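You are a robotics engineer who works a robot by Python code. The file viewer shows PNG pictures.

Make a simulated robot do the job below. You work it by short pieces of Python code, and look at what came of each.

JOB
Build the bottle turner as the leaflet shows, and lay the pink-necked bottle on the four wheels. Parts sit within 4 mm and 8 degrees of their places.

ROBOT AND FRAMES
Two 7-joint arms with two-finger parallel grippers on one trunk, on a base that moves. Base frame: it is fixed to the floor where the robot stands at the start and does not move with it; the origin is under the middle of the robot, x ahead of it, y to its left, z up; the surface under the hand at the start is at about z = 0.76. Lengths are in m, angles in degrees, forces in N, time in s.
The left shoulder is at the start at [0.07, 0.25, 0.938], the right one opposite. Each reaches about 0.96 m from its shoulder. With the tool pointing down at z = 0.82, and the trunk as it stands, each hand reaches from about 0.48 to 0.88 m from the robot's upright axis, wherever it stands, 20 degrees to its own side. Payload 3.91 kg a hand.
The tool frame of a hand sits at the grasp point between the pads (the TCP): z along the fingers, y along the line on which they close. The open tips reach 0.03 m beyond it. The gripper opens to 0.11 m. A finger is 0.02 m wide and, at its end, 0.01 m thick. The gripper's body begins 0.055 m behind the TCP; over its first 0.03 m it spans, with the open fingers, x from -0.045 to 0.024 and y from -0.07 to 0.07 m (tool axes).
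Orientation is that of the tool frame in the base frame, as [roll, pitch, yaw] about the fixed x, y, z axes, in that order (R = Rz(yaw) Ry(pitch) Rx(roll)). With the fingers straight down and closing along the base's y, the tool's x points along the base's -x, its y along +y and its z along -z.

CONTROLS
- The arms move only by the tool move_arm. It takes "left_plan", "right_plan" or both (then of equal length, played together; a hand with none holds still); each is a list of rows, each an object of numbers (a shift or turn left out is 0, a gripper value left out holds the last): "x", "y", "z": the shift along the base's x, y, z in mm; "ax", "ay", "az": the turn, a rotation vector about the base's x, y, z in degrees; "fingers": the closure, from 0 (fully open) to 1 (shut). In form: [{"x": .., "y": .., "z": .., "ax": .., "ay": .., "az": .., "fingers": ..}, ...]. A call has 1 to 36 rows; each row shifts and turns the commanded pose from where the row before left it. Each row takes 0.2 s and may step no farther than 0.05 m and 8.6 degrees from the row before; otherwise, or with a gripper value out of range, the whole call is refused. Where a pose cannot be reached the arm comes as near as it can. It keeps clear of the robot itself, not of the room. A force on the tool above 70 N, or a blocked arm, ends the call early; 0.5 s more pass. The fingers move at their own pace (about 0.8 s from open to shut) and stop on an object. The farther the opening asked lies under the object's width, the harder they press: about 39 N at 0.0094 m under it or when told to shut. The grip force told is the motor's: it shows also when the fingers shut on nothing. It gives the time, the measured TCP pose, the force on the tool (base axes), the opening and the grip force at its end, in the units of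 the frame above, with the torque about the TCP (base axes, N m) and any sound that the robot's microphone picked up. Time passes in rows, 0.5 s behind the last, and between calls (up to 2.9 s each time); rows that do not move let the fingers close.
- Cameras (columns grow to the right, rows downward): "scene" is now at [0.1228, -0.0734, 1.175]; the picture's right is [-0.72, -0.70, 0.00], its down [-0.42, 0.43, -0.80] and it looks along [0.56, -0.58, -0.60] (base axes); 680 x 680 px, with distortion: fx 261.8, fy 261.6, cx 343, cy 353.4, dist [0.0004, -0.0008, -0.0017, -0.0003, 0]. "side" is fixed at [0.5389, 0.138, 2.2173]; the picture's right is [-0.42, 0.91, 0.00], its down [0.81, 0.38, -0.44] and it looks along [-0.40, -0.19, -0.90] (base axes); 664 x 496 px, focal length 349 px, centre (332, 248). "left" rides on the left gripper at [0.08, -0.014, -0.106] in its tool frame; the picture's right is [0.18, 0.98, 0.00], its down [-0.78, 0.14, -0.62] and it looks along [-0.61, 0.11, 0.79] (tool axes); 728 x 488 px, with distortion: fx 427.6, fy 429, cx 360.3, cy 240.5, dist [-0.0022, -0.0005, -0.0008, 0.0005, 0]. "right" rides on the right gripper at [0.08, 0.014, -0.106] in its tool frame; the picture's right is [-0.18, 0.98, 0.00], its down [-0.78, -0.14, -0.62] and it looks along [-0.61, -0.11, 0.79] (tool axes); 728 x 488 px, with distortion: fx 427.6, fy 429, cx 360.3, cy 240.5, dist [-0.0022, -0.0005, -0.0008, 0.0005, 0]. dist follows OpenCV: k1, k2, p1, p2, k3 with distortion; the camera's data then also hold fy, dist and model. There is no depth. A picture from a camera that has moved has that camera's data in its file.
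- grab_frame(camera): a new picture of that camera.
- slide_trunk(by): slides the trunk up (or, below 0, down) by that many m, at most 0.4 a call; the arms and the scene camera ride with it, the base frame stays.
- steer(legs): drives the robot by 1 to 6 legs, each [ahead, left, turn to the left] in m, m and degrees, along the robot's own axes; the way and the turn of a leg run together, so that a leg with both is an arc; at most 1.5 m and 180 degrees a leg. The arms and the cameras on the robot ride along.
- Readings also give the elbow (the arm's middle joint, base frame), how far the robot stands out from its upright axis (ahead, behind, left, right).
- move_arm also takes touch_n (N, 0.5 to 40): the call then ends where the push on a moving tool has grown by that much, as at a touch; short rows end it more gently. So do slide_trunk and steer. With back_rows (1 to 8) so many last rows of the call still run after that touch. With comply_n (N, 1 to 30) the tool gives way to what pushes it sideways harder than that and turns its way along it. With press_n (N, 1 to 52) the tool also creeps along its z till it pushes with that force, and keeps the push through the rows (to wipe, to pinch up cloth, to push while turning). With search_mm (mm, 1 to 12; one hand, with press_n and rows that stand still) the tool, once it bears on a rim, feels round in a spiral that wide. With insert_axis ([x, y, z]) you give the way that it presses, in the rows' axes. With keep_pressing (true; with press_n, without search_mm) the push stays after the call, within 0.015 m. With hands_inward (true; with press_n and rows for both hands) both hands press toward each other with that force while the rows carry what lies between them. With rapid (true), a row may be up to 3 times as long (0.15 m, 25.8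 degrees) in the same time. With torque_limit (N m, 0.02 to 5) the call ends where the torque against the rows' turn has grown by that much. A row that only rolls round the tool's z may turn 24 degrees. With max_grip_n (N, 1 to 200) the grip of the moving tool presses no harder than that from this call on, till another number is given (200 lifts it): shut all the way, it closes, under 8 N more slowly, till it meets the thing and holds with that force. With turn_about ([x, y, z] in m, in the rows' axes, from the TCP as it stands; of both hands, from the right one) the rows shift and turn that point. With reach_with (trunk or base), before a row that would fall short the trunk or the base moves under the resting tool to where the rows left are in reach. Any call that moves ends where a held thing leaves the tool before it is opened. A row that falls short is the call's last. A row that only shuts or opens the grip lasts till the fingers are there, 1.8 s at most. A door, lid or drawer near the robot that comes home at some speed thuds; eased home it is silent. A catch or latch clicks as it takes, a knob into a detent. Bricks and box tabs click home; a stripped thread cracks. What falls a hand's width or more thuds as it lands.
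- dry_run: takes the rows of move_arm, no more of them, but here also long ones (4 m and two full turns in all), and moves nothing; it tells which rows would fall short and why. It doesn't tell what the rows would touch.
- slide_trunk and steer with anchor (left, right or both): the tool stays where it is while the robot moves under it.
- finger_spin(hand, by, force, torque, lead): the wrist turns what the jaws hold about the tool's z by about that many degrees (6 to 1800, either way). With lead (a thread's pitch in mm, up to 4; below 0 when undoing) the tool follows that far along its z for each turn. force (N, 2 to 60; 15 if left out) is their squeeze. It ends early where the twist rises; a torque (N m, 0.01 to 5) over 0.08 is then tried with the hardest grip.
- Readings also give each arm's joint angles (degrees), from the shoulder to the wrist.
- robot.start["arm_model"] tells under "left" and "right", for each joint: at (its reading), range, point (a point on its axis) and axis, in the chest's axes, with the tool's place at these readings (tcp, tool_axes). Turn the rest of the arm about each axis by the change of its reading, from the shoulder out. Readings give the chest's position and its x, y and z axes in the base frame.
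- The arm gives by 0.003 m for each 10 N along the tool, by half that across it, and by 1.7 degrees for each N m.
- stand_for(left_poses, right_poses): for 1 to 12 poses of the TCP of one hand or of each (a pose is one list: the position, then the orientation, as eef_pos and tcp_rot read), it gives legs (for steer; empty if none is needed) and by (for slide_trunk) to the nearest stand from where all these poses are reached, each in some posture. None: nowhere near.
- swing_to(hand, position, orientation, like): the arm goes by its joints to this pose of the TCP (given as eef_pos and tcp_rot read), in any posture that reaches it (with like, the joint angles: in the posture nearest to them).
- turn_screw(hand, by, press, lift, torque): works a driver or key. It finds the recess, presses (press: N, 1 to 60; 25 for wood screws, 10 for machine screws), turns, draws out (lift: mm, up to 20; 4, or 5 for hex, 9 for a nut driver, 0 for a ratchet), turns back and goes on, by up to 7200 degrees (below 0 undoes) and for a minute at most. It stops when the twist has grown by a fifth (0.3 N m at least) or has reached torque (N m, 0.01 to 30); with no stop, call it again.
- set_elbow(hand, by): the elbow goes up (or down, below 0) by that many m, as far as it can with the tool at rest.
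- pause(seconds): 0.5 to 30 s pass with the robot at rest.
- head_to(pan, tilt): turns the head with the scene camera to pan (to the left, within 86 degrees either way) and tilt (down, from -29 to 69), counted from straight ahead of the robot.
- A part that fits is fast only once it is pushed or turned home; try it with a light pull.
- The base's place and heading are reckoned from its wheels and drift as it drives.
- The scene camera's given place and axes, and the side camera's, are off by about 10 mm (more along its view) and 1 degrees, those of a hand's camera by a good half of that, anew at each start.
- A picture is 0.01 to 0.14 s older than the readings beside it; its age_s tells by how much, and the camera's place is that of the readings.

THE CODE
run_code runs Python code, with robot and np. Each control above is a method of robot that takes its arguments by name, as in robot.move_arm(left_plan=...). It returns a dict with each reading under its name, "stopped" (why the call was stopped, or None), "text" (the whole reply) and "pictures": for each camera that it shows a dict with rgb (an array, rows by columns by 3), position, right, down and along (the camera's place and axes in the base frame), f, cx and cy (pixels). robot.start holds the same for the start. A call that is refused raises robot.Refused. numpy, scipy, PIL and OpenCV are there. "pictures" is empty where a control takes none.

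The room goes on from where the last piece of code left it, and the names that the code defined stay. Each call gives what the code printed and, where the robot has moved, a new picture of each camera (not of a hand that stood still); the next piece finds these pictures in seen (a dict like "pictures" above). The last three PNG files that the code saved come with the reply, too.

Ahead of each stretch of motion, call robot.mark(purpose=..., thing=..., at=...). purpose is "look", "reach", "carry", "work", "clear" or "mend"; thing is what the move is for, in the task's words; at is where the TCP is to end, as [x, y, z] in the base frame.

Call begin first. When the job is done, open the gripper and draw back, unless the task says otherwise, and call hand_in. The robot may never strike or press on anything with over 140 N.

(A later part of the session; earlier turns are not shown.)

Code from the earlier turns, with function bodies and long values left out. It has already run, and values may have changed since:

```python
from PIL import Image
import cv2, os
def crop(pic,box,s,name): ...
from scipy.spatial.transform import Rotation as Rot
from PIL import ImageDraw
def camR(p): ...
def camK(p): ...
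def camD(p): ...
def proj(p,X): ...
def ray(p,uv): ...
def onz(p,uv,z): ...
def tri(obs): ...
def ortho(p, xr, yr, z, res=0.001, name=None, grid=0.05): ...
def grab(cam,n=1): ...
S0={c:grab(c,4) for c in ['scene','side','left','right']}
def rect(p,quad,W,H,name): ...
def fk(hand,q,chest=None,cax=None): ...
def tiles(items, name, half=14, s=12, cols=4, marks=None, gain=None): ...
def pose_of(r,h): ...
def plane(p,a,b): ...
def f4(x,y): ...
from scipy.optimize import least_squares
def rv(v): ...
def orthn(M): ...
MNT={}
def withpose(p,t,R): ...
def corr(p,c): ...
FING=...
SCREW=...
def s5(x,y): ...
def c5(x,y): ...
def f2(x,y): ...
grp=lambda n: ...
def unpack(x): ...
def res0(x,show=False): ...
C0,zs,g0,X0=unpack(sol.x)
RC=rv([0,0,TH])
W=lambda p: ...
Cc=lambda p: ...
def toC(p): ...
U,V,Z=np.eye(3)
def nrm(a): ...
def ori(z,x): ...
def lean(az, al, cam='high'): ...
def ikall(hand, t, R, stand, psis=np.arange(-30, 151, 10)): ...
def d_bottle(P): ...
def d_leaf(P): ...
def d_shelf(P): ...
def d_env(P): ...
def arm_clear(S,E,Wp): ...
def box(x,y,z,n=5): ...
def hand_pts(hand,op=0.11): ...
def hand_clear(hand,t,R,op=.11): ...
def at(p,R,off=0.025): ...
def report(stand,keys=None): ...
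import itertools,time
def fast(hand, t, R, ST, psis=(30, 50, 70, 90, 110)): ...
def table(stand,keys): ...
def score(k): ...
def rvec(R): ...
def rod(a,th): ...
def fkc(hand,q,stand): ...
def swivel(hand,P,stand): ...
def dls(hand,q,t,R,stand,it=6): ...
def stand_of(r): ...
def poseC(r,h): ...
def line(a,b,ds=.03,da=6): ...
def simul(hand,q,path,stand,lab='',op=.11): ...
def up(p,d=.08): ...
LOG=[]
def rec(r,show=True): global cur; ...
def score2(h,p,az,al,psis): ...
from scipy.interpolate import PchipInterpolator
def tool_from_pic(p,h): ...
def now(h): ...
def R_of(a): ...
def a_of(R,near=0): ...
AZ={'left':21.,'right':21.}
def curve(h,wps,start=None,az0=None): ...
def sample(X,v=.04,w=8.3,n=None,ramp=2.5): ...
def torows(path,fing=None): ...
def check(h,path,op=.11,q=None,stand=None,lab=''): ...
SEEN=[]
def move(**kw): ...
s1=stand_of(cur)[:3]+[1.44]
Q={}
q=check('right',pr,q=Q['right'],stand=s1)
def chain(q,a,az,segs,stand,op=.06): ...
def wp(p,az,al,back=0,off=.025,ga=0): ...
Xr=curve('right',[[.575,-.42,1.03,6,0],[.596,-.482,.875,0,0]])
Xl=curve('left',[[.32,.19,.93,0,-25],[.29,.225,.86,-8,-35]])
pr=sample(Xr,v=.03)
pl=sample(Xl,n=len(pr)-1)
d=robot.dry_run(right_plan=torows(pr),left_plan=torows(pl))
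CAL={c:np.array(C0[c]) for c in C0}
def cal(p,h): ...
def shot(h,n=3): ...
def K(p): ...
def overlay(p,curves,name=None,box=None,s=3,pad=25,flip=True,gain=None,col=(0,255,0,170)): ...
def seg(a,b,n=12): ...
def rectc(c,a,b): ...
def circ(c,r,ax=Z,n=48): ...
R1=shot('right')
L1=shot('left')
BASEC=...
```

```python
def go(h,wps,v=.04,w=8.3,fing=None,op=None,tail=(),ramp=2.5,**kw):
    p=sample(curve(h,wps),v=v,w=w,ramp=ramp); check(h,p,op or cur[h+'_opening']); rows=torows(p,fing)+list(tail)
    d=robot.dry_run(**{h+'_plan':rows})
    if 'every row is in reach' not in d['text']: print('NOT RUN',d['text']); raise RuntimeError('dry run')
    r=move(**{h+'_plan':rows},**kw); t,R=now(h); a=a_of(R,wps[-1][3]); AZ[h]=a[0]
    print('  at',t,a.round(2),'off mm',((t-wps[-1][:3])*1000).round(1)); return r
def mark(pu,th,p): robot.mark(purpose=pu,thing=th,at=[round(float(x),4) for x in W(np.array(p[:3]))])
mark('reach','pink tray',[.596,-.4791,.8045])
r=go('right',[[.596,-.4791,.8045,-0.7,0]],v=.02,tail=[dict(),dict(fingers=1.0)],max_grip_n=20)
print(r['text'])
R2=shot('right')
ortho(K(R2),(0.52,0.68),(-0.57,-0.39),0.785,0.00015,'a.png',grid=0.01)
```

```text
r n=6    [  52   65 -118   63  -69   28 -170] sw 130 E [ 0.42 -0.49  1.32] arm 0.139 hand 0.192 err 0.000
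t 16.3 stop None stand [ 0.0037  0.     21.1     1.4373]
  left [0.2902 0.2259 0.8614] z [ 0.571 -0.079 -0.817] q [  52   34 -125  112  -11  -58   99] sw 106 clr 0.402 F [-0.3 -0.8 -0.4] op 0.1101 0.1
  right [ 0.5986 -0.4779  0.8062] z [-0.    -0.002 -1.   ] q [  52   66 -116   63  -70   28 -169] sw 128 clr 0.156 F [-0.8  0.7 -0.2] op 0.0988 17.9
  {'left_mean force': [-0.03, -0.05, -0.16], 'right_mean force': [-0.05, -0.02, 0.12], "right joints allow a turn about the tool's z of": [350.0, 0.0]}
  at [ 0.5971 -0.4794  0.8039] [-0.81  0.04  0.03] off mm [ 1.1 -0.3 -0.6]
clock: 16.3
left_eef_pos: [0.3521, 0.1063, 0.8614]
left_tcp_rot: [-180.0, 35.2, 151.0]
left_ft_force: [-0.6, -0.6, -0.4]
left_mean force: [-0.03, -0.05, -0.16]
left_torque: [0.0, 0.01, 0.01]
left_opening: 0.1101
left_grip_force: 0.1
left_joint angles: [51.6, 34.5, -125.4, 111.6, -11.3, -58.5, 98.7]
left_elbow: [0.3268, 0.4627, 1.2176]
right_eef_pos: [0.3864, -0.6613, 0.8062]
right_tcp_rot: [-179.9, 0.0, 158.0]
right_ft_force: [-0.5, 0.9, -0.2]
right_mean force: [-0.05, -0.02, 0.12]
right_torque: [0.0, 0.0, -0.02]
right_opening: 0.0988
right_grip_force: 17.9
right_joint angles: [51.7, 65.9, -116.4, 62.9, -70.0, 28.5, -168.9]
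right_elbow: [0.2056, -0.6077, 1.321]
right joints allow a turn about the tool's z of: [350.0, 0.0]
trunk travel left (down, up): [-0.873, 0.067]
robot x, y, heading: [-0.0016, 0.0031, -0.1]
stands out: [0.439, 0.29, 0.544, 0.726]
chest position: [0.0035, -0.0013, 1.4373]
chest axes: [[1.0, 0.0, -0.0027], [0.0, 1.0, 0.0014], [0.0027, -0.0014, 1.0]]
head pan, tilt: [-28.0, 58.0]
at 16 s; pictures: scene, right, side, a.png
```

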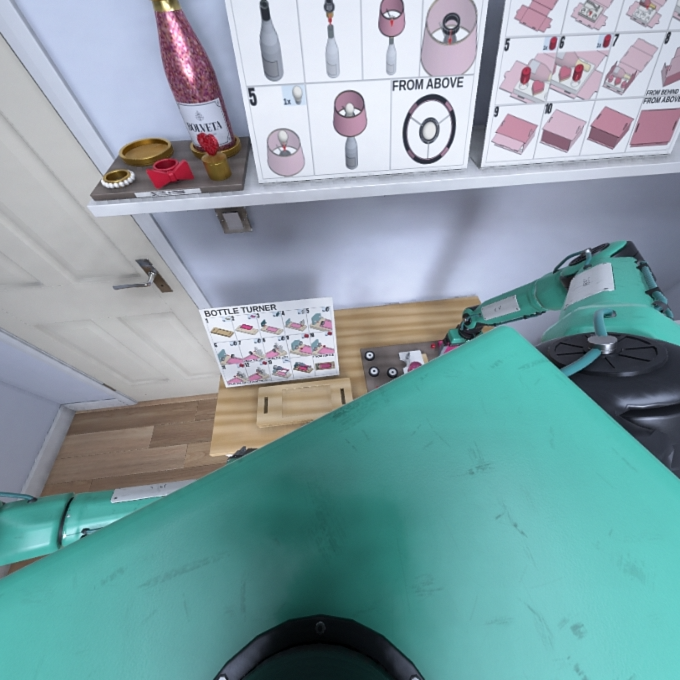

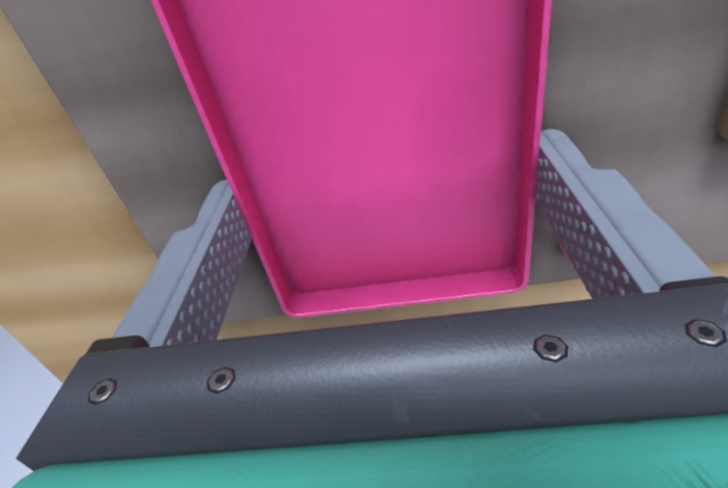

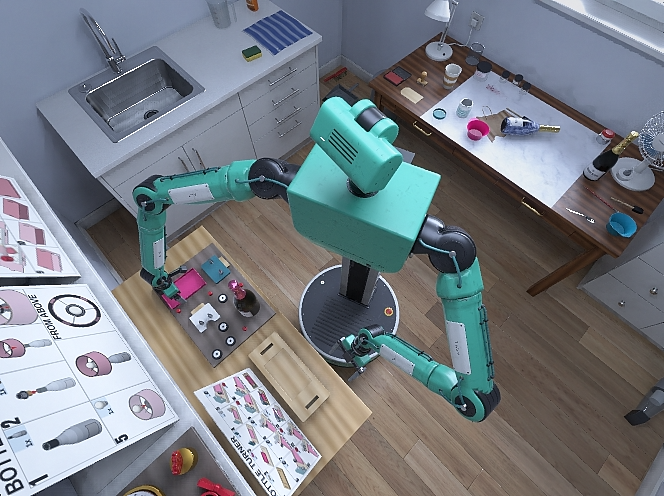

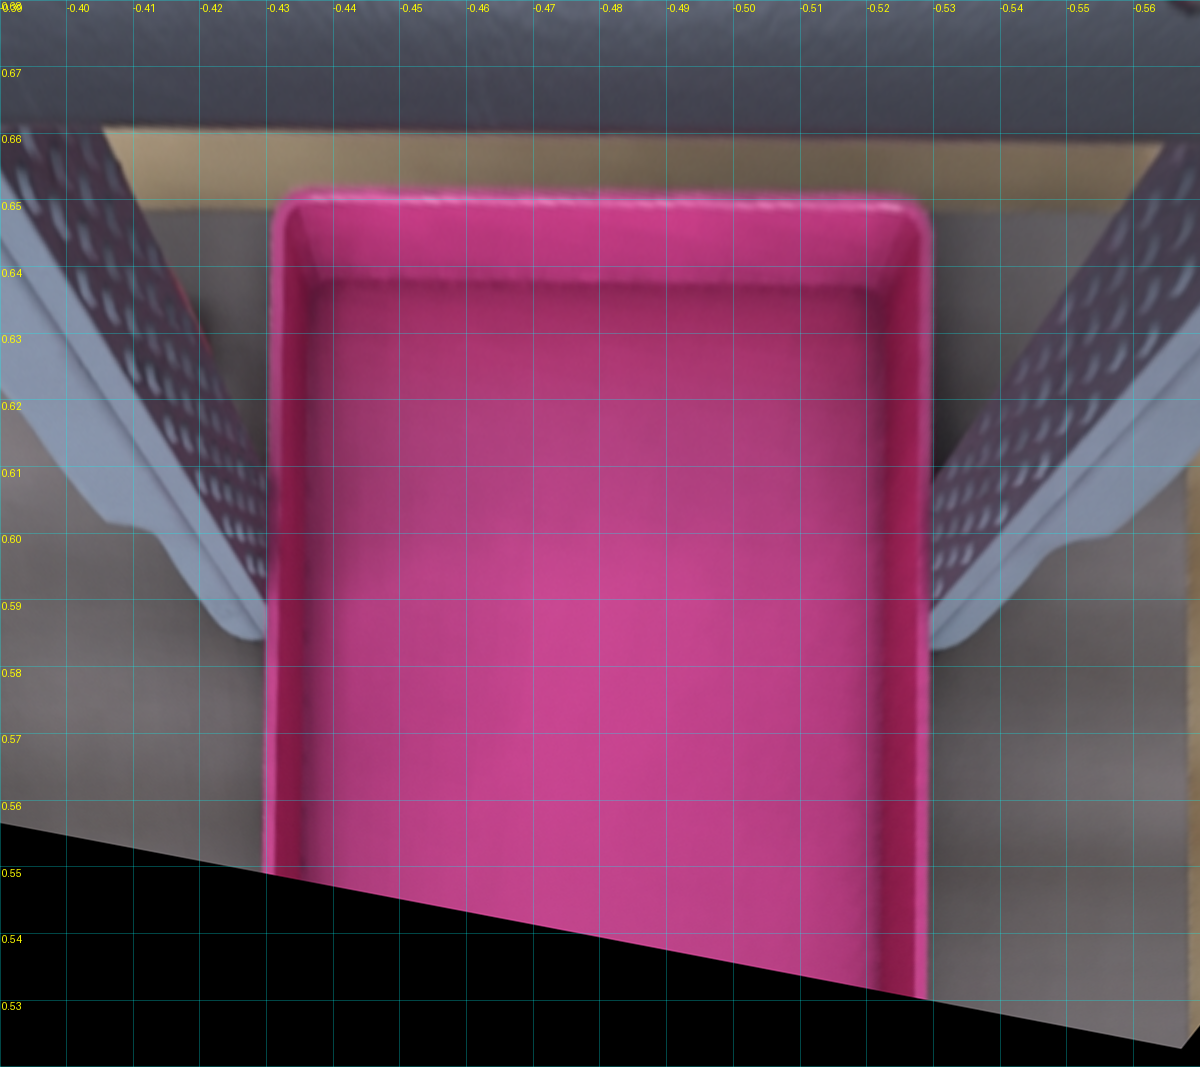

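```python
from scipy.ndimage import map_coordinates, gaussian_filter1d
def edges(p,X,rng=3.,thr=3.,sign=0,feat=None,tw=1.0):
    uv=proj(p,X); T=np.gradient(uv,axis=0); T/=np.linalg.norm(T,axis=1)[:,None]+1e-12; N=np.stack([-T[:,1],T[:,0]],1)
    s=np.arange(-rng-2,rng+2.01,.25); im=p['rgb'].astype(np.float32)
    if feat is not None: im=feat(im).astype(np.float32)[...,None]*np.ones(3,np.float32)
    pr=0
    for k in (-tw,0,tw):
        Q=(uv[:,None]+N[:,None]*s[None,:,None]+T[:,None]*k).astype(np.float32); pr=pr+cv2.remap(im,Q[...,0],Q[...,1],cv2.INTER_CUBIC)/3
    G=gaussian_filter1d(pr,2.5,axis=1,order=1)*4; g=np.linalg.norm(G,axis=2)/1.732
    if sign: g=np.maximum(G.mean(2)*sign,0)
    H,Wd=im.shape[:2]; idx=[];M=[]
    for i in range(len(uv)):
        if not(rng+2<uv[i,0]<Wd-rng-3 and rng+2<uv[i,1]<H-rng-3): continue
        j=8+np.argmax(g[i,8:-8])
        if g[i,j]<thr or g[i,j]<g[i,j-1] or g[i,j]<g[i,j+1]: continue
        o=s[j]+.25*.5*(g[i,j-1]-g[i,j+1])/(g[i,j-1]-2*g[i,j]+g[i,j+1]-1e-9); idx.append(i); M.append(uv[i]+N[i]*o)
    idx=np.array(idx,int); return idx,np.array(M).reshape(-1,2),N[idx]
# parameters in mm / deg : name -> [value, prior mean, prior sd]
PAR={}
def par(n,v,sd,mu=None): v=np.atleast_1d(np.array(v,float)); PAR[n]=[v,v.copy() if mu is None else np.array(mu,float),np.ones(len(v))*sd]
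for h in ['left','right']: par('c_'+h,C0[h],np.array([4,4,6,.5,.5,.5]),np.zeros(6))
par('g',g0,np.array([3,10,10,10,.5,.5]),[24,-63,44,24,10,30])
par('base',[467.3,106,782.8,0],5); par('bdim',[133.75,30.2,6.2,-7,50.5,85.5],np.array([1,.5,.5,1,.5,.5]))
def vals(): return {k:v[0] for k,v in PAR.items()}
def frame(a): return np.array(a[:3])*1e-3,(rv([0,0,a[3]]) if len(a)==4 else rv(a[3:6]))
def inb(x,P,key='base'): t,R=frame(x[key]); return np.asarray(P)*1e-3@R.T+t
def bedge(which,side,lo=.12,hi=.88,n=10,key='base'):
    def f(x):
        d=x['bdim']; c,a,b={'SL':(d[0],d[1],d[2]),'SR':(-d[0],d[1],d[2]),'R':(d[3],d[4],d[5])}[which]
        A,B={'f':([a,c+b,0],[a,c-b,0]),'n':([-a,c+b,0],[-a,c-b,0]),'l':([-a,c+b,0],[a,c+b,0]),'r':([-a,c-b,0],[a,c-b,0])}[side]
        A,B=np.array(A),np.array(B); return inb(x,seg(A+(B-A)*lo,A+(B-A)*hi,n),key)
    return f
VIEW={}; MEAS=[]
def view(n,p,sd=(.25,.03)): VIEW[n]=p; p['name']=n; par('v_'+n,np.zeros(6),np.repeat(sd,3))
def KV(n,x=None):
    x=x or vals(); p=VIEW[n]; return toC(corr(p,x['c_'+p['hand']]+x['v_'+n]))
def addE(vn,f,lab='',sd=.5,**kw): MEAS.append(dict(v=vn,f=f,kw=kw,sd=sd,lab=lab,e=None))
def addP(vn,f,uv,lab='',sd=.4): MEAS.append(dict(v=vn,f=f,uv=np.array(uv,float),sd=sd,lab=lab))
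def remeasure(only_new=False):
    x=vals()
    for m in MEAS:
        if 'kw' in m and not m.get('done'): m['e']=edges(KV(m['v']),m['f'](x),**m['kw'])
def mres(m,x,cam):
    uv=proj(cam,m['f'](x))
    if 'uv' in m: return (uv-m['uv']).ravel()
    i,M,N=m['e']; return ((uv[i]-M)*N).sum(1)
def fingres(x):
    r=[];g=x['g']
    for c in ['left','right']:
        p=corr(withpose(S0[c],*MNT[c]),x['c_'+c]); w,zt=g[4],g[5]
        r.append((proj(p,np.array([[w,-55,zt],[-w,-55,zt],[w,55,zt],[-w,55,zt]])*1e-3)-FING[c]).ravel()/.8)
        r.append((proj(p,np.array([[g[0],y,g[1]] for y in (-g[2],-g[3],g[3],g[2])])*1e-3)-SCREW[c]).ravel()/.6)
    return np.concatenate(r)
def solve(free=None,views=None,rounds=3,show=True,fix=True):
    ms=[m for m in MEAS if views is None or m['v'] in views]; vs=sorted({m['v'] for m in ms})
    free=free or list(PAR); ix=np.r_[0,np.cumsum([len(PAR[k][0]) for k in free])]
    def un(z): x=vals(); x.update({k:z[ix[i]:ix[i+1]] for i,k in enumerate(free)}); return x
    def fun(z):
        x=un(z); cams={v:KV(v,x) for v in vs}; r=[(x[k]-PAR[k][1])/PAR[k][2] for k in free]
        if 'g' in free: r.append(fingres(x))
        for m in ms:
            e=mres(m,x,cams[m['v']])/m['sd']; r.append(np.sign(e)*np.sqrt(2*np.log1p(e*e/2)) if 'kw' in m else e)
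        return np.concatenate(r)
    for k in range(rounds):
        remeasure(); s=least_squares(fun,np.concatenate([PAR[k][0] for k in free]),x_scale='jac',max_nfev=8)
        for k,v in un(s.x).items(): PAR[k][0]=v.copy()
    sd=np.sqrt(np.diag(np.linalg.inv(s.jac.T@s.jac))); x=vals()
    if show:
        for i,k in enumerate(free): print(k,x[k].round(2),'+-',sd[ix[i]:ix[i+1]].round(2) if k[:2]!='v_' else '')
        out=[]
        for m in ms:
            if m.get('done'): continue
            e=mres(m,x,KV(m['v'])); out.append('%s:%s[%d] %.1f/%.1f'%(m['v'],m['lab'],len(e),np.median(e) if len(e) else 0,e.std() if len(e) else 0))
        print('; '.join(out))
    if fix:
        for m in ms: m['done']=True
    for h in ['left','right']: CAL[h]=x['c_'+h]
def showfit(vn,name,extra=(),**kw):
    x=vals(); return overlay(KV(vn),[np.atleast_2d(m['f'](x)) for m in MEAS if m['v']==vn]+list(extra),name,**kw)
view('L0',S0['left']); view('R0',S0['right']); view('L1',L1); view('R1',R1); view('R2',R2)
for vn in ['L0','L1']:
    for s_ in 'lr': addE(vn,bedge('SL',s_),'SL'+s_)
    for s_ in 'fn': addE(vn,bedge('SL',s_,.3,.7,4),'SL'+s_)
for vn in ['L0','R0']:
    for s_ in 'lr': addE(vn,bedge('SR',s_,.45,.9),'SR'+s_)
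    addE(vn,bedge('SR','f',.3,.7,4),'SRf')
for s_ in 'lr': addE('L1',bedge('SR',s_,.1,.7),'SR'+s_,rng=2)
addE('L1',bedge('SR','n',.3,.7,4),'SRn'); addE('L1',bedge('SR','f',.3,.6,3),'SRf',rng=2)
addE('L0',bedge('R','l'),'Rl',rng=1.5,sd=.8); addE('L0',bedge('R','f'),'Rf',rng=1.5,sd=.8); addE('L0',bedge('R','n',.05,.6),'Rn',rng=2,sd=.6); addE('L0',bedge('R','r',.35,.9),'Rr',rng=2,sd=.6)
addE('L1',bedge('R','n',.03,.35),'Rn',thr=1.5,sd=.6); addE('L1',bedge('R','l'),'Rl',thr=1.5,sd=.6); addE('L1',bedge('R','r',.1,.5),'Rr',rng=1.5)
addE('R0',bedge('R','f',.7,.95),'Rf',rng=1.5,sd=.8); addE('R0',bedge('R','r',.3,.9),'Rr',rng=2,thr=1.5,sd=.6)
par('mat',[665,-580.5,766.5,0.1],4)
for vn,a,b in [('R0',(10,40),(10,100)),('R0',(150,440),None),('R1',(8,40),(50,90)),('R1',(205,240),None),('R2',None,(70,110))]:
    if a: addE(vn,lambda x,a=a: inb(x,seg([0,a[0],0],[0,a[1],0],8),'mat'),'matf',rng=4)
    if b: addE(vn,lambda x,b=b: inb(x,seg([-b[0],0,0],[-b[1],0,0],8),'mat'),'matr',rng=4)
t0=time.time(); solve(); print(time.time()-t0)
showfit('L1','a.png'); showfit('L0','b.png'); showfit('R0','c.png')
```

```text
c_left [ 3.36  3.81 -2.77 -0.43 -0.13 -0.81] +- [0.28 0.4  0.46 0.09 0.09 0.05]
c_right [-6.41  1.1   5.86 -0.17 -0.39 -0.46] +- [0.18 0.4  0.44 0.1  0.06 0.05]
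g [ 24.94 -64.36  44.    24.13   9.64  29.62] +- [0.83 0.78 0.69 0.38 0.11 0.47]
base [468.5  105.19 784.65  -0.23] +- [0.4  0.33 0.46 0.1 ]
bdim [133.74  30.06   6.19  -7.04  50.58  85.55] +- [0.15 0.13 0.05 0.11 0.13 0.13]
v_L0 [-0.17  0.16 -0.08 -0.01 -0.01 -0.  ] +- 
v_R0 [-0.03  0.24 -0.28 -0.01 -0.01 -0.01] +- 
v_L1 [-0.08 -0.35 -0.01  0.02 -0.   -0.  ] +- 
v_R1 [ 0.06 -0.12  0.02  0.01  0.    0.01] +- 
v_R2 [ 0.16 -0.1   0.08  0.01  0.01  0.  ] +- 
mat [ 665.59 -580.14  767.66    0.13] +- [1.12 0.88 1.42 0.08]
L0:SLl[10] -0.2/0.1; L0:SLr[10] 0.0/0.0; L0:SLf[4] -0.0/0.1; L0:SLn[4] 0.1/0.0; L1:SLl[10] 0.1/0.1; L1:SLr[10] -0.0/0.1; L1:SLf[4] -0.2/0.1; L1:SLn[4] 0.2/0.0; L0:SRl[10] 0.2/0.1; L0:SRr[8] -0.1/0.1; L0:SRf[4] 0.2/0.1; R0:SRl[10] -0.1/0.0; R0:SRr[10] 0.1/0.0; R0:SRf[4] 0.2/0.0; L1:SRl[10] -0.3/0.0; L1:SRr[10] 0.1/0.0; L1:SRn[4] 0.0/1.1; L1:SRf[3] -0.4/0.1; L0:Rl[10] 0.1/0.1; L0:Rf[10] -0.1/0.1; L0:Rn[10] -0.2/0.0; L0:Rr[10] -0.1/0.1; L1:Rn[10] 0.1/0.1; L1:Rl[9] -0.0/0.8; L1:Rr[10] 0.1/0.0; R0:Rf[10] -0.1/0.3; R0:Rr[9] 0.0/0.3; R0:matf[7] 0.3/0.8; R0:matr[6] -0.2/0.2; R0:matf[8] -0.1/0.5; R1:matf[8] -0.1/0.2; R1:matr[8] 0.2/0.4; R1:matf[4] 1.6/2.2; R2:matr[8] 0.1/0.2
4.747876405715942
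at 16 s; pictures: a.png, b.png, c.png
```

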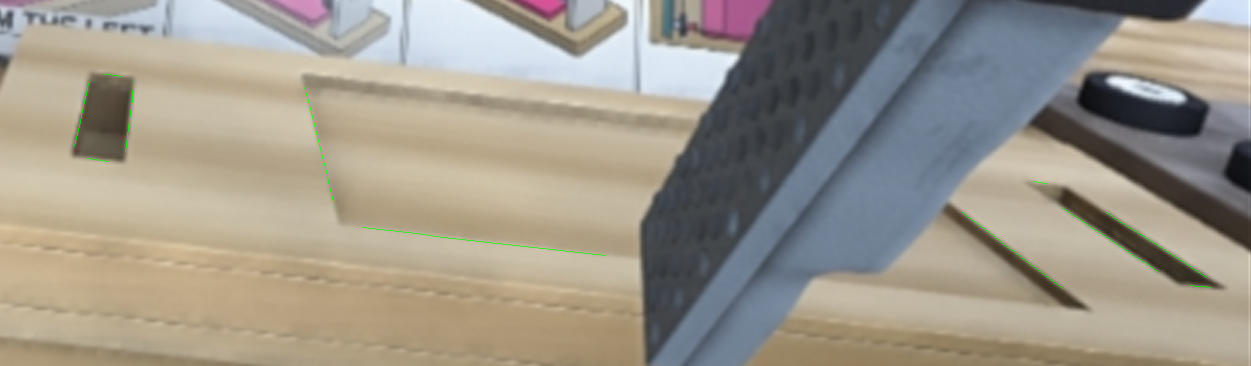

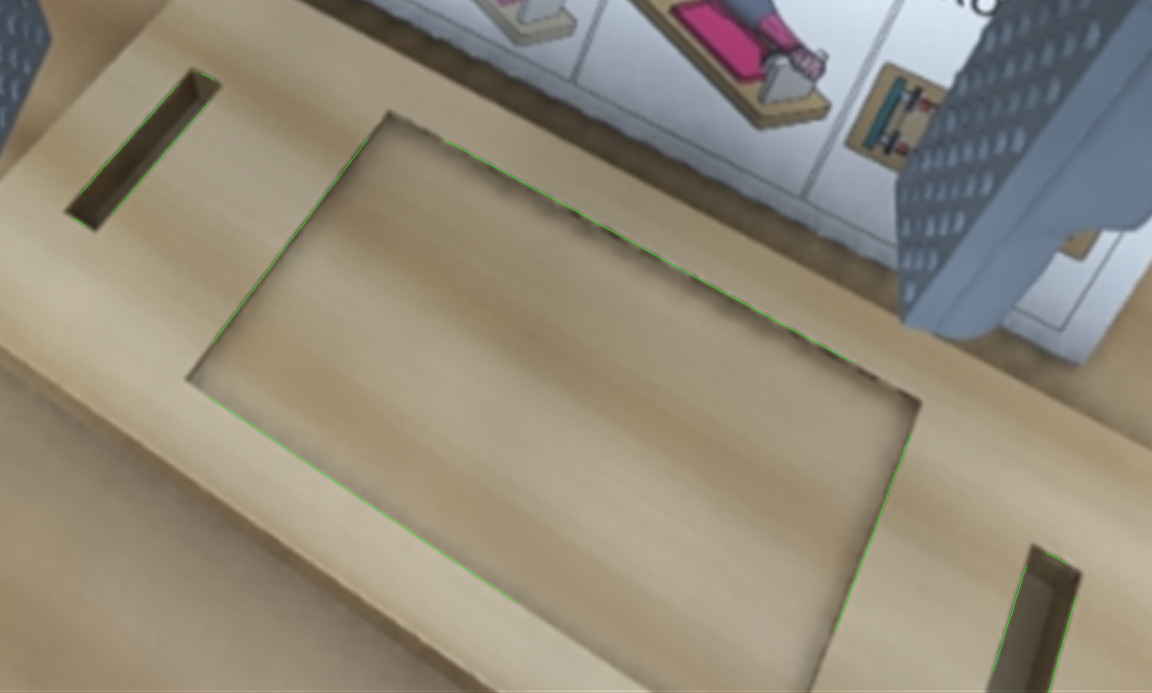

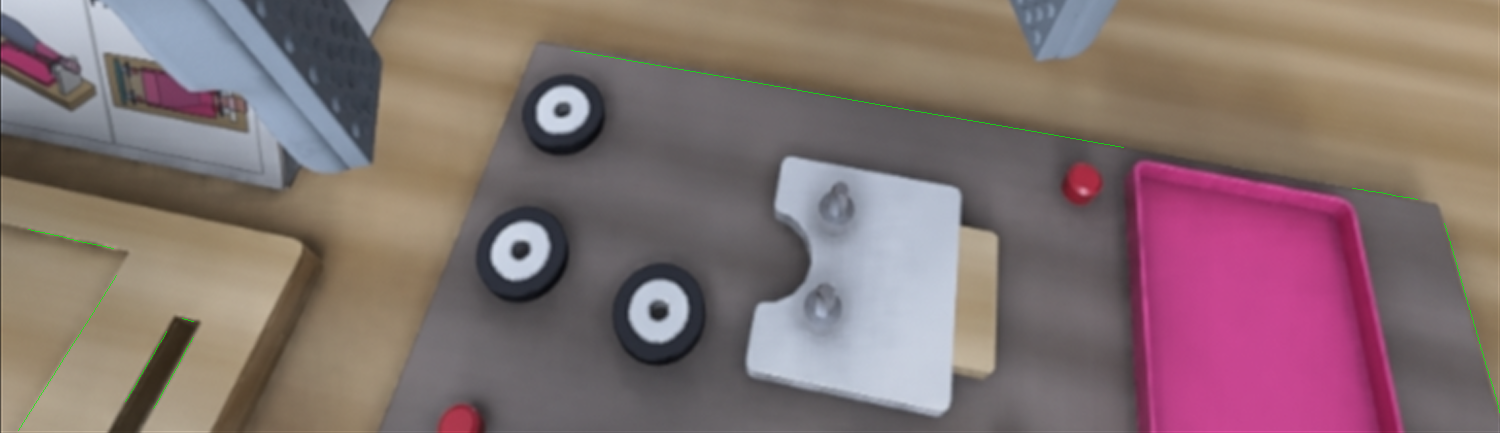

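```python
HELD=None
def hand_clear(hand,t,R,op=.11):
    P=hand_pts(hand,op)
    if HELD is not None and hand=='right': P=np.vstack([P,HELD])
    return d_env(P@R.T+t).min()
HELD=box((-.055,.116),(-.05,.05),(.018,.038),6)
wps=[[.597,-.476,.865,-8,0],[.593,-.39,.892,-60,0],[.585,-.29,.895,-92,0],[.56,-.19,.895,-105,0],[.50,-.06,.885,-104,0],[.471,.05,.86,-92,0],[.4685,.0675,.828,-90.2,0]]
p=sample(curve('right',wps)); check('right',p)
mark('carry','pink tray',wps[-1])
r=go('right',wps,tail=[{},{}])
R3=shot('right'); L2=shot('left')
overlay(K(L2),[bedge('R',s_,0,1)(vals()) for s_ in 'lnrf'],'a.png',box=(0,100,400,300),s=4)
```

```text
r n=24   [  61   23 -117   86 -121   54   12] sw 107 E [ 0.51 -0.22  1.24] arm 0.060 hand 0.008 err 0.000
r n=24   [  61   23 -117   86 -121   54   12] sw 107 E [ 0.51 -0.22  1.24] arm 0.060 hand 0.008 err 0.000
t 22.2 stop None stand [ 0.0034  0.0031 21.1     1.4373]
  left [0.2905 0.2265 0.8621] z [ 0.572 -0.081 -0.816] q [  52   34 -125  112  -11  -59   99] sw 106 clr 0.402 F [-0.  -0.5 -0.4] op 0.1101 0.0
  right [0.4691 0.0675 0.8289] z [-0.002 -0.002 -1.   ] q [  61   23 -116   87 -121   54   12] sw 107 clr 0.091 F [-0.1 -0.1 -1.1] op 0.0988 18.5
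  {'left_mean force': [-0.07, -0.22, 0.11], 'right_mean force': [0.06, 0.2, -0.71], "right joints allow a turn about the tool's z of": [200.0, -190.0]}
  at [0.4684 0.0688 0.83  ] [-90.28   0.02   0.07] off mm [-0.1  1.3  2. ]
at 22 s; pictures: scene, right, side, a.png
```

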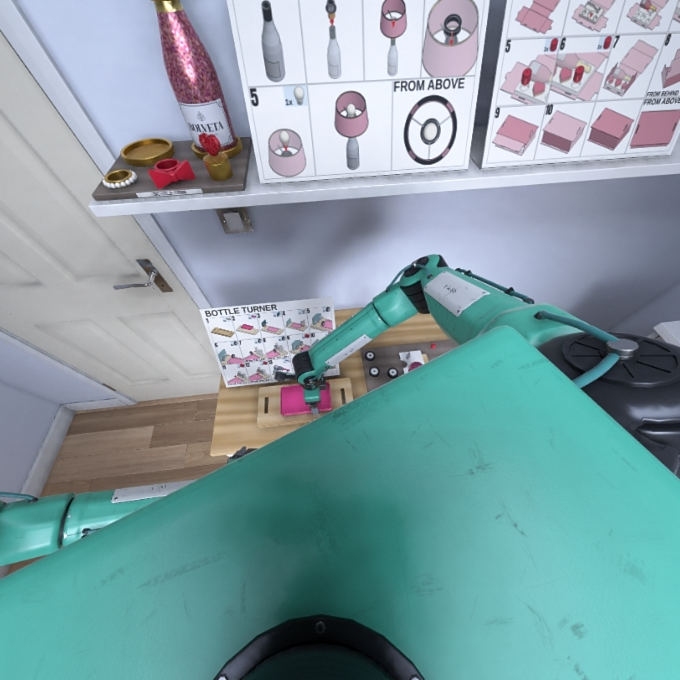

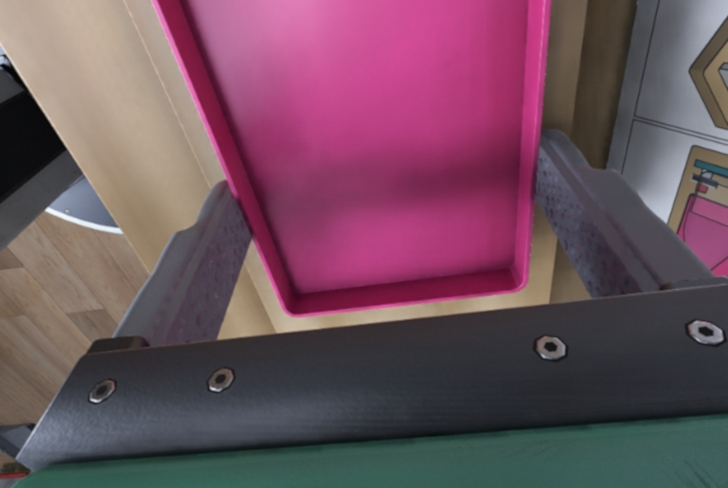

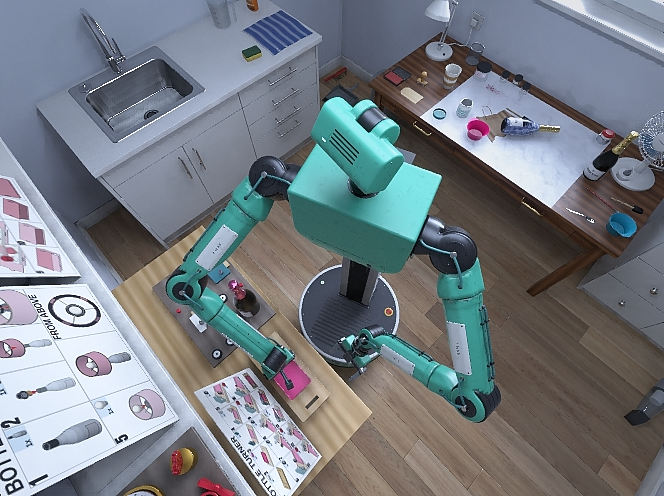

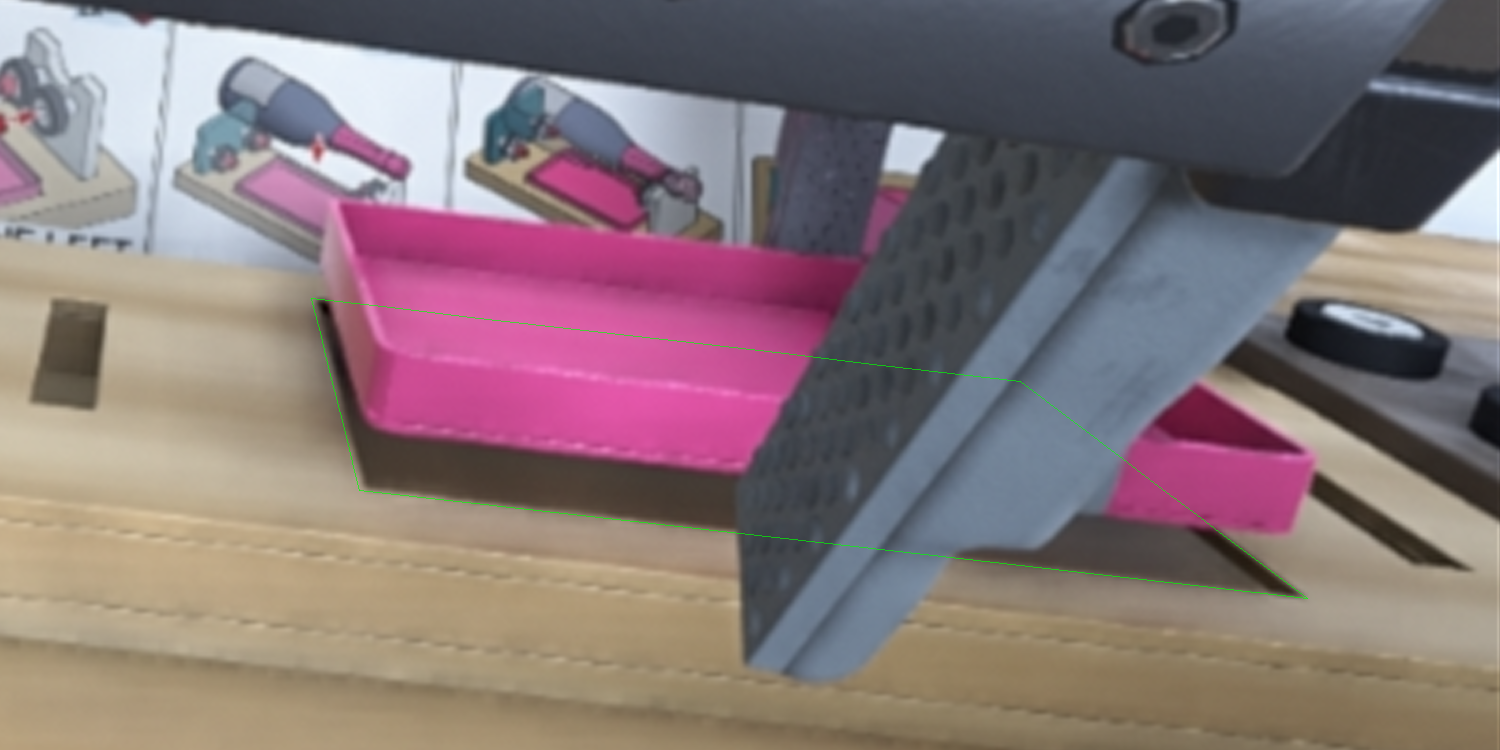

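```python
def simul(hand,q,path,stand,lab='',op=.11,quiet=False):
    global SIM
    mn=1;mh=1;me=0;QS=[];ih=0
    for i,(t,R) in enumerate(path):
        q,e=dls(hand,q,t,R,stand); P=fkc(hand,q,stand)[2]; mn=min(mn,arm_clear(P[1],P[3],P[5])); c=hand_clear(hand,t,R,op); me=max(me,e); QS.append(np.r_[q,swivel(hand,P,stand)])
        if c<mh: mh=c;ih=i
    SIM=dict(arm=mn,hand=mh,err=me,Q=np.array(QS))
    if not quiet: print('%-8s'%lab,np.round(q).astype(int),'sw %.0f'%swivel(hand,P,stand),'arm %.3f hand %.3f@%d err %.3f'%(mn,mh,ih,me))
    return q
def go(h,wps,v=.04,w=8.3,fing=None,op=None,tail=(),ramp=2.5,gate=.02,**kw):
    p=sample(curve(h,wps),v=v,w=w,ramp=ramp); check(h,p,op or cur[h+'_opening']); rows=torows(p,fing)+list(tail)
    if min(SIM['arm'],SIM['hand'])<gate: raise RuntimeError('clearance')
    d=robot.dry_run(**{h+'_plan':rows})
    if 'every row is in reach' not in d['text']: print('NOT RUN',d['text']); raise RuntimeError('dry run')
    r=move(**{h+'_plan':rows},**kw); t,R=now(h); a=a_of(R,wps[-1][3]); AZ[h]=a[0]
    print('  at',t,a.round(2),'off mm',((t-wps[-1][:3])*1000).round(1)); return r
view('R3',R3); view('L2',L2)
par('tray',[468.4,99.5,793,0,0,-.25],np.array([3,3,3,.3,.3,.5])); par('tdim',[50,85,18],np.array([.2,.3,1])); par('bout',[70,165,165],3)
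red=lambda im: im[...,0]-im[...,1]
def tedge(a,b,top,n=10): return lambda x: inb(x,seg(np.r_[np.array(a)*x['tdim'][:2],top*x['tdim'][2]],np.r_[np.array(b)*x['tdim'][:2],top*x['tdim'][2]],n),'tray')
addE('R3',tedge((-1,-.15),(-1,.35),1),'tn',rng=5,feat=red); addE('R3',tedge((1,-.15),(1,.15),1),'tf',rng=5,feat=red); addE('R3',tedge((-.8,-1),(.8,-1),1),'tr',rng=5,feat=red)
addE('R3',tedge((-1,-.9),(-1,-.6),1),'tn2',rng=5,feat=red); addE('R3',tedge((1,-.9),(1,-.6),1),'tf2',rng=5,feat=red)
addE('L2',tedge((-1,.9),(-1,.35),0),'tnb',feat=red); addE('L2',tedge((-1,-.6),(-1,-.9),0,6),'tnb2',feat=red); addE('L2',tedge((1,.9),(1,-.1),1),'tft',feat=red); addE('L2',tedge((-.8,1),(.8,1),0),'tlb',feat=red); addE('L2',tedge((-.85,-1),(-.2,-1),1,6),'trt',feat=red)
for s_ in 'lr': addE('L2',bedge('SL',s_),'SL'+s_)
addE('L2',bedge('R','n',.03,.35),'Rn'); addE('L2',bedge('R','l',.1,.8),'Rl',rng=2); addE('L2',bedge('R','r',.05,.3,5),'Rr',rng=1.5)
def oedge(sg,v0,v1,n=10): return lambda x: inb(x,seg([sg*x['bout'][0],v0,0],[sg*x['bout'][0],v1,0],n))
addE('R3',oedge(1,10,-20),'of',rng=6); addE('R3',oedge(-1,20,-20),'on',rng=6); addE('L0',oedge(1,150,-80),'of',rng=5); addE('R0',oedge(1,-100,-150),'of',rng=5)
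solve()
showfit('L2','a.png',s=4); showfit('R3','b.png')
Sd1=grab('side',2); d=cv2.absdiff(Sd1['rgb'],S0['side']['rgb']); crop(np.clip(d.astype(int)*3,0,255).astype(np.uint8),(140,230,360,496),3,'c.png')
```

```text
c_left [ 3.38  4.19 -2.92 -0.34 -0.13 -0.84] +- [0.24 0.33 0.43 0.07 0.07 0.05]
c_right [-6.45  1.5   5.67 -0.07 -0.38 -0.49] +- [0.16 0.33 0.41 0.07 0.06 0.05]
g [ 25.06 -64.84  43.79  24.01   9.64  29.43] +- [0.79 0.72 0.65 0.36 0.11 0.44]
base [468.08 104.77 784.91  -0.19] +- [0.22 0.25 0.4  0.08]
bdim [133.57  29.97   6.18  -6.92  50.44  85.48] +- [0.12 0.12 0.04 0.09 0.12 0.11]
v_L0 [-0.21  0.03  0.06 -0.   -0.02  0.  ] +- 
v_R0 [-0.03  0.23 -0.23 -0.01 -0.01 -0.01] +- 
v_L1 [-0.45 -0.29  0.12  0.02 -0.03  0.  ] +- 
v_R1 [ 0.05 -0.16  0.01  0.01  0.    0.01] +- 
v_R2 [ 0.13 -0.09  0.07  0.    0.01  0.  ] +- 
mat [ 665.09 -579.91  768.22    0.18] +- [1.05 0.87 1.38 0.07]
v_R3 [ 0.11  0.08 -0.08 -0.    0.    0.  ] +- 
v_L2 [ 0.48  0.04 -0.27 -0.    0.03 -0.01] +- 
tray [468.41  98.61 792.17   0.08  -0.03  -0.18] +- [0.22 0.37 0.98 0.1  0.15 0.08]
tdim [50.15 84.74 17.26] +- [0.12 0.23 0.84]
bout [ 69.85 165.   165.  ] +- [0.11 3.   3.  ]
R3:tn[10] 0.0/0.1; R3:tf[10] -0.0/0.1; R3:tr[10] 0.0/0.1; R3:tn2[10] 0.0/0.1; R3:tf2[10] -0.0/0.1; L2:tnb[0] 0.0/0.0; L2:tnb2[0] 0.0/0.0; L2:tft[10] 0.0/0.2; L2:tlb[10] 0.1/0.6; L2:trt[6] 0.1/0.3; L2:SLl[10] -0.2/0.1; L2:SLr[10] -0.1/0.1; L2:Rn[10] 0.2/0.1; L2:Rl[10] 0.0/0.1; L2:Rr[4] 0.9/0.0; R3:of[8] -0.0/0.1; R3:on[10] 0.0/0.6; L0:of[10] 0.0/0.4; R0:of[10] 0.1/0.1
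at 22 s; pictures: a.png, b.png, c.png
```

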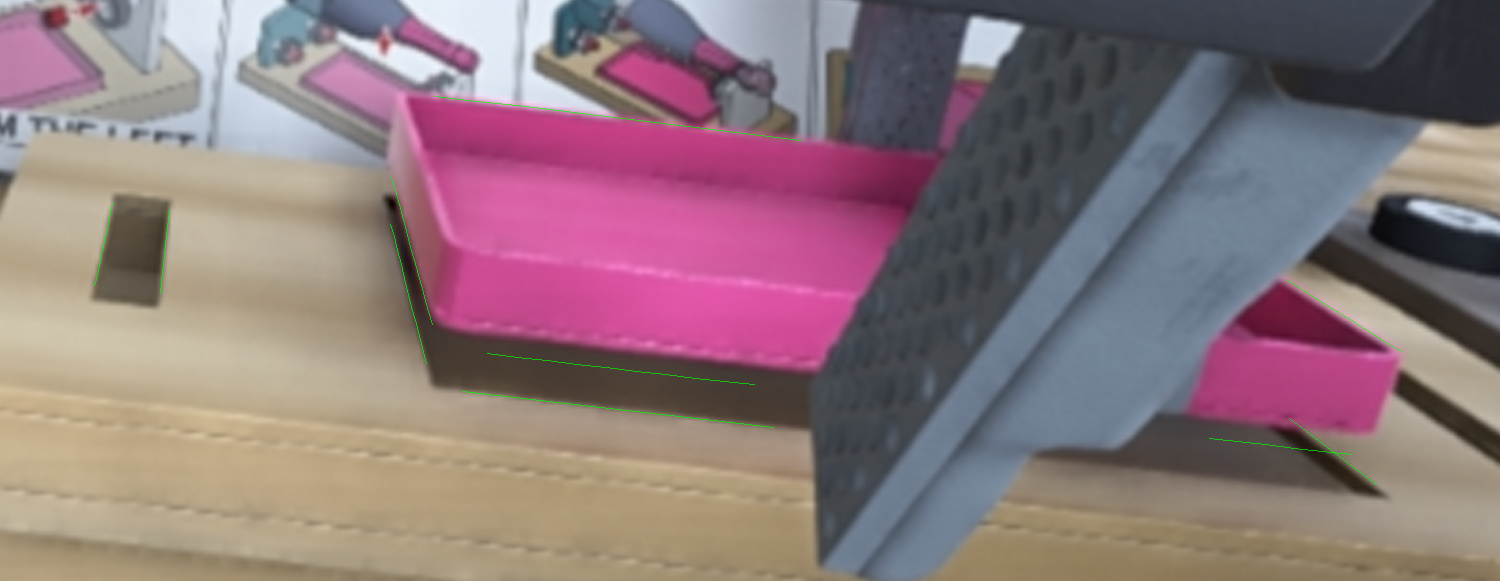

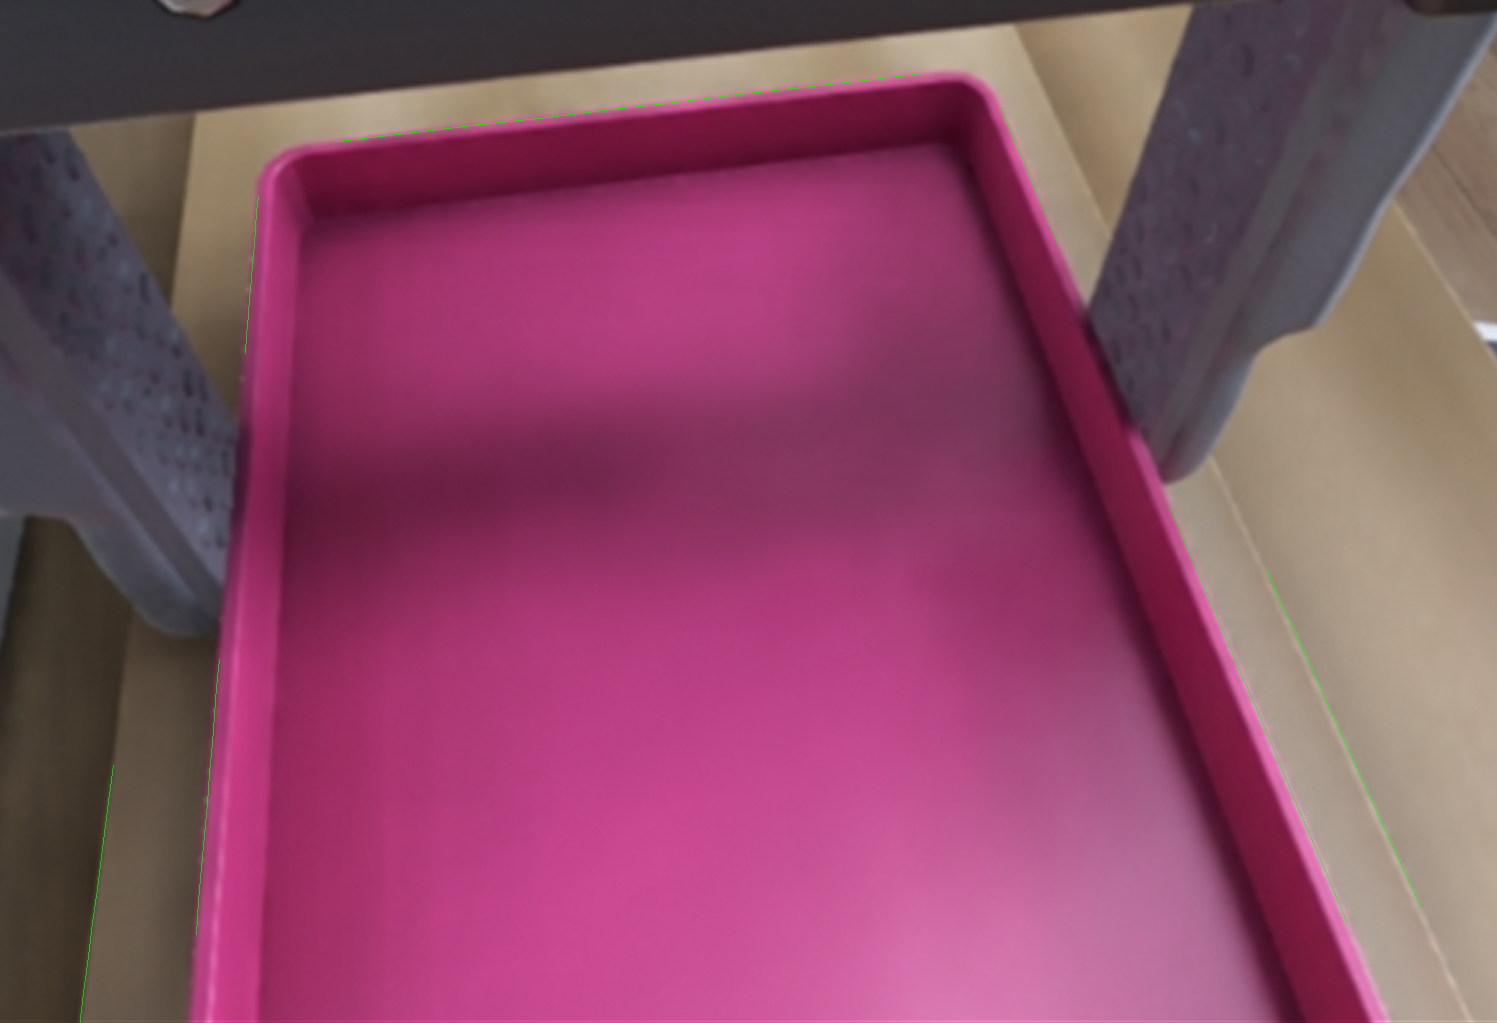

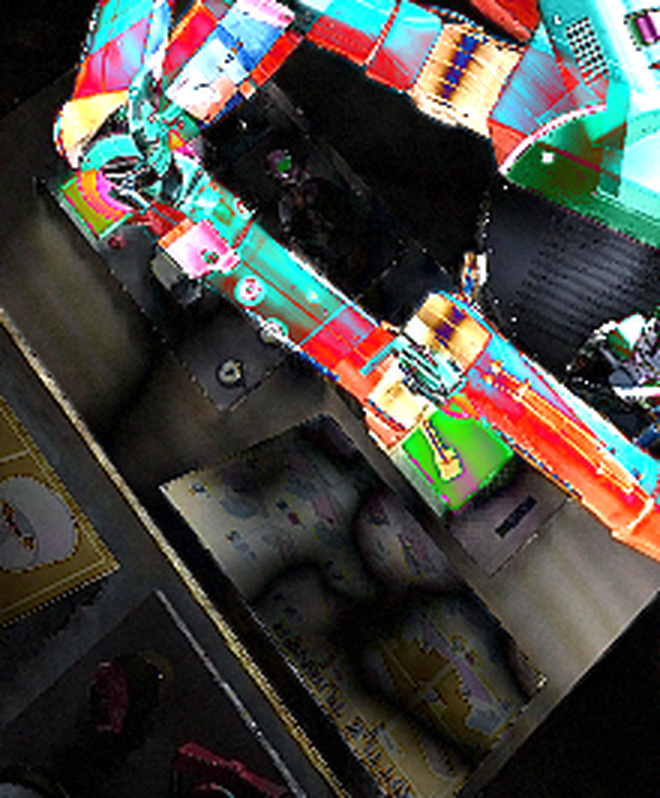

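```python
print(Cc(L1['position']),Cc(L2['position']),L1['right'],L2['right'])
PAR['tray'][0][2]=795.2; PAR['tray'][1][2]=795; PAR['tdim'][0][2]=14; PAR['tdim'][1][2]=14
for k in PAR:
    if k[:2]=='v_': PAR[k][2]=np.repeat([.5,.05],3)
for m in MEAS:
    if m['v'] in('L2','R3'): m['done']=False
solve(); showfit('L2','a.png',s=4)
x=vals(); print('tray - recess',x['tray'][:3]-inb(x,[0,x['bdim'][3],0])*1000, x['tray'][5]-x['base'][3])
```

```text
[0.1604 0.2299 0.9028] [0.1624 0.2292 0.9019] [ 0.3508  0.9308 -0.1023] [ 0.3507  0.9309 -0.1029]
c_left [ 3.3   3.78 -2.65 -0.43 -0.09 -0.84] +- [0.27 0.36 0.46 0.08 0.09 0.05]
c_right [-6.43  1.12  5.96 -0.13 -0.38 -0.46] +- [0.19 0.37 0.44 0.09 0.07 0.05]
g [ 24.98 -64.33  43.93  24.09   9.63  29.69] +- [0.84 0.79 0.69 0.38 0.11 0.46]
base [468.4  104.88 784.73  -0.2 ] +- [0.36 0.34 0.5  0.09]
bdim [133.46  29.97   6.18  -6.97  50.43  85.37] +- [0.17 0.13 0.04 0.1  0.13 0.13]
v_L0 [-0.47 -0.05  0.26  0.   -0.03  0.01] +- 
v_R0 [-0.    0.33 -0.4  -0.01 -0.01 -0.02] +- 
v_L1 [-0.66 -0.5   0.37  0.01 -0.02  0.01] +- 
v_R1 [ 0.08 -0.24  0.02  0.01 -0.    0.03] +- 
v_R2 [ 0.24 -0.16  0.12  0.01  0.01 -0.  ] +- 
mat [ 665.41 -580.09  767.44    0.12] +- [1.41 1.29 1.97 0.08]
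v_R3 [ 0.33  0.02 -0.44  0.    0.01  0.  ] +- 
v_L2 [ 0.49 -0.01 -0.85 -0.    0.02 -0.03] +- 
tray [468.75  99.58 795.55  -0.03  -0.03  -0.2 ] +- [0.36 0.36 0.53 0.08 0.14 0.09]
tdim [50.01 85.1  14.05] +- [0.12 0.22 0.31]
bout [ 69.86 165.   165.  ] +- [0.13 3.   3.  ]
R3:tn[10] 0.0/0.1; R3:tf[10] -0.0/0.1; R3:tr[10] 0.0/0.1; R3:tn2[10] -0.0/0.1; R3:tf2[10] 0.0/0.1; L2:tnb[10] -0.1/0.1; L2:tnb2[6] -0.0/0.2; L2:tft[10] 0.0/0.2; L2:tlb[10] 0.1/0.3; L2:trt[6] -0.0/0.2; L2:SLl[10] -0.1/0.1; L2:SLr[10] -0.1/0.1; L2:Rn[10] 0.1/0.1; L2:Rl[10] -0.0/0.1; L2:Rr[4] 0.4/0.0; R3:of[8] -0.0/0.1; R3:on[10] 0.0/0.6
tray - recess [ 0.3688  1.6702 10.8151] 0.001347216283501873
at 22 s; pictures: a.png
```

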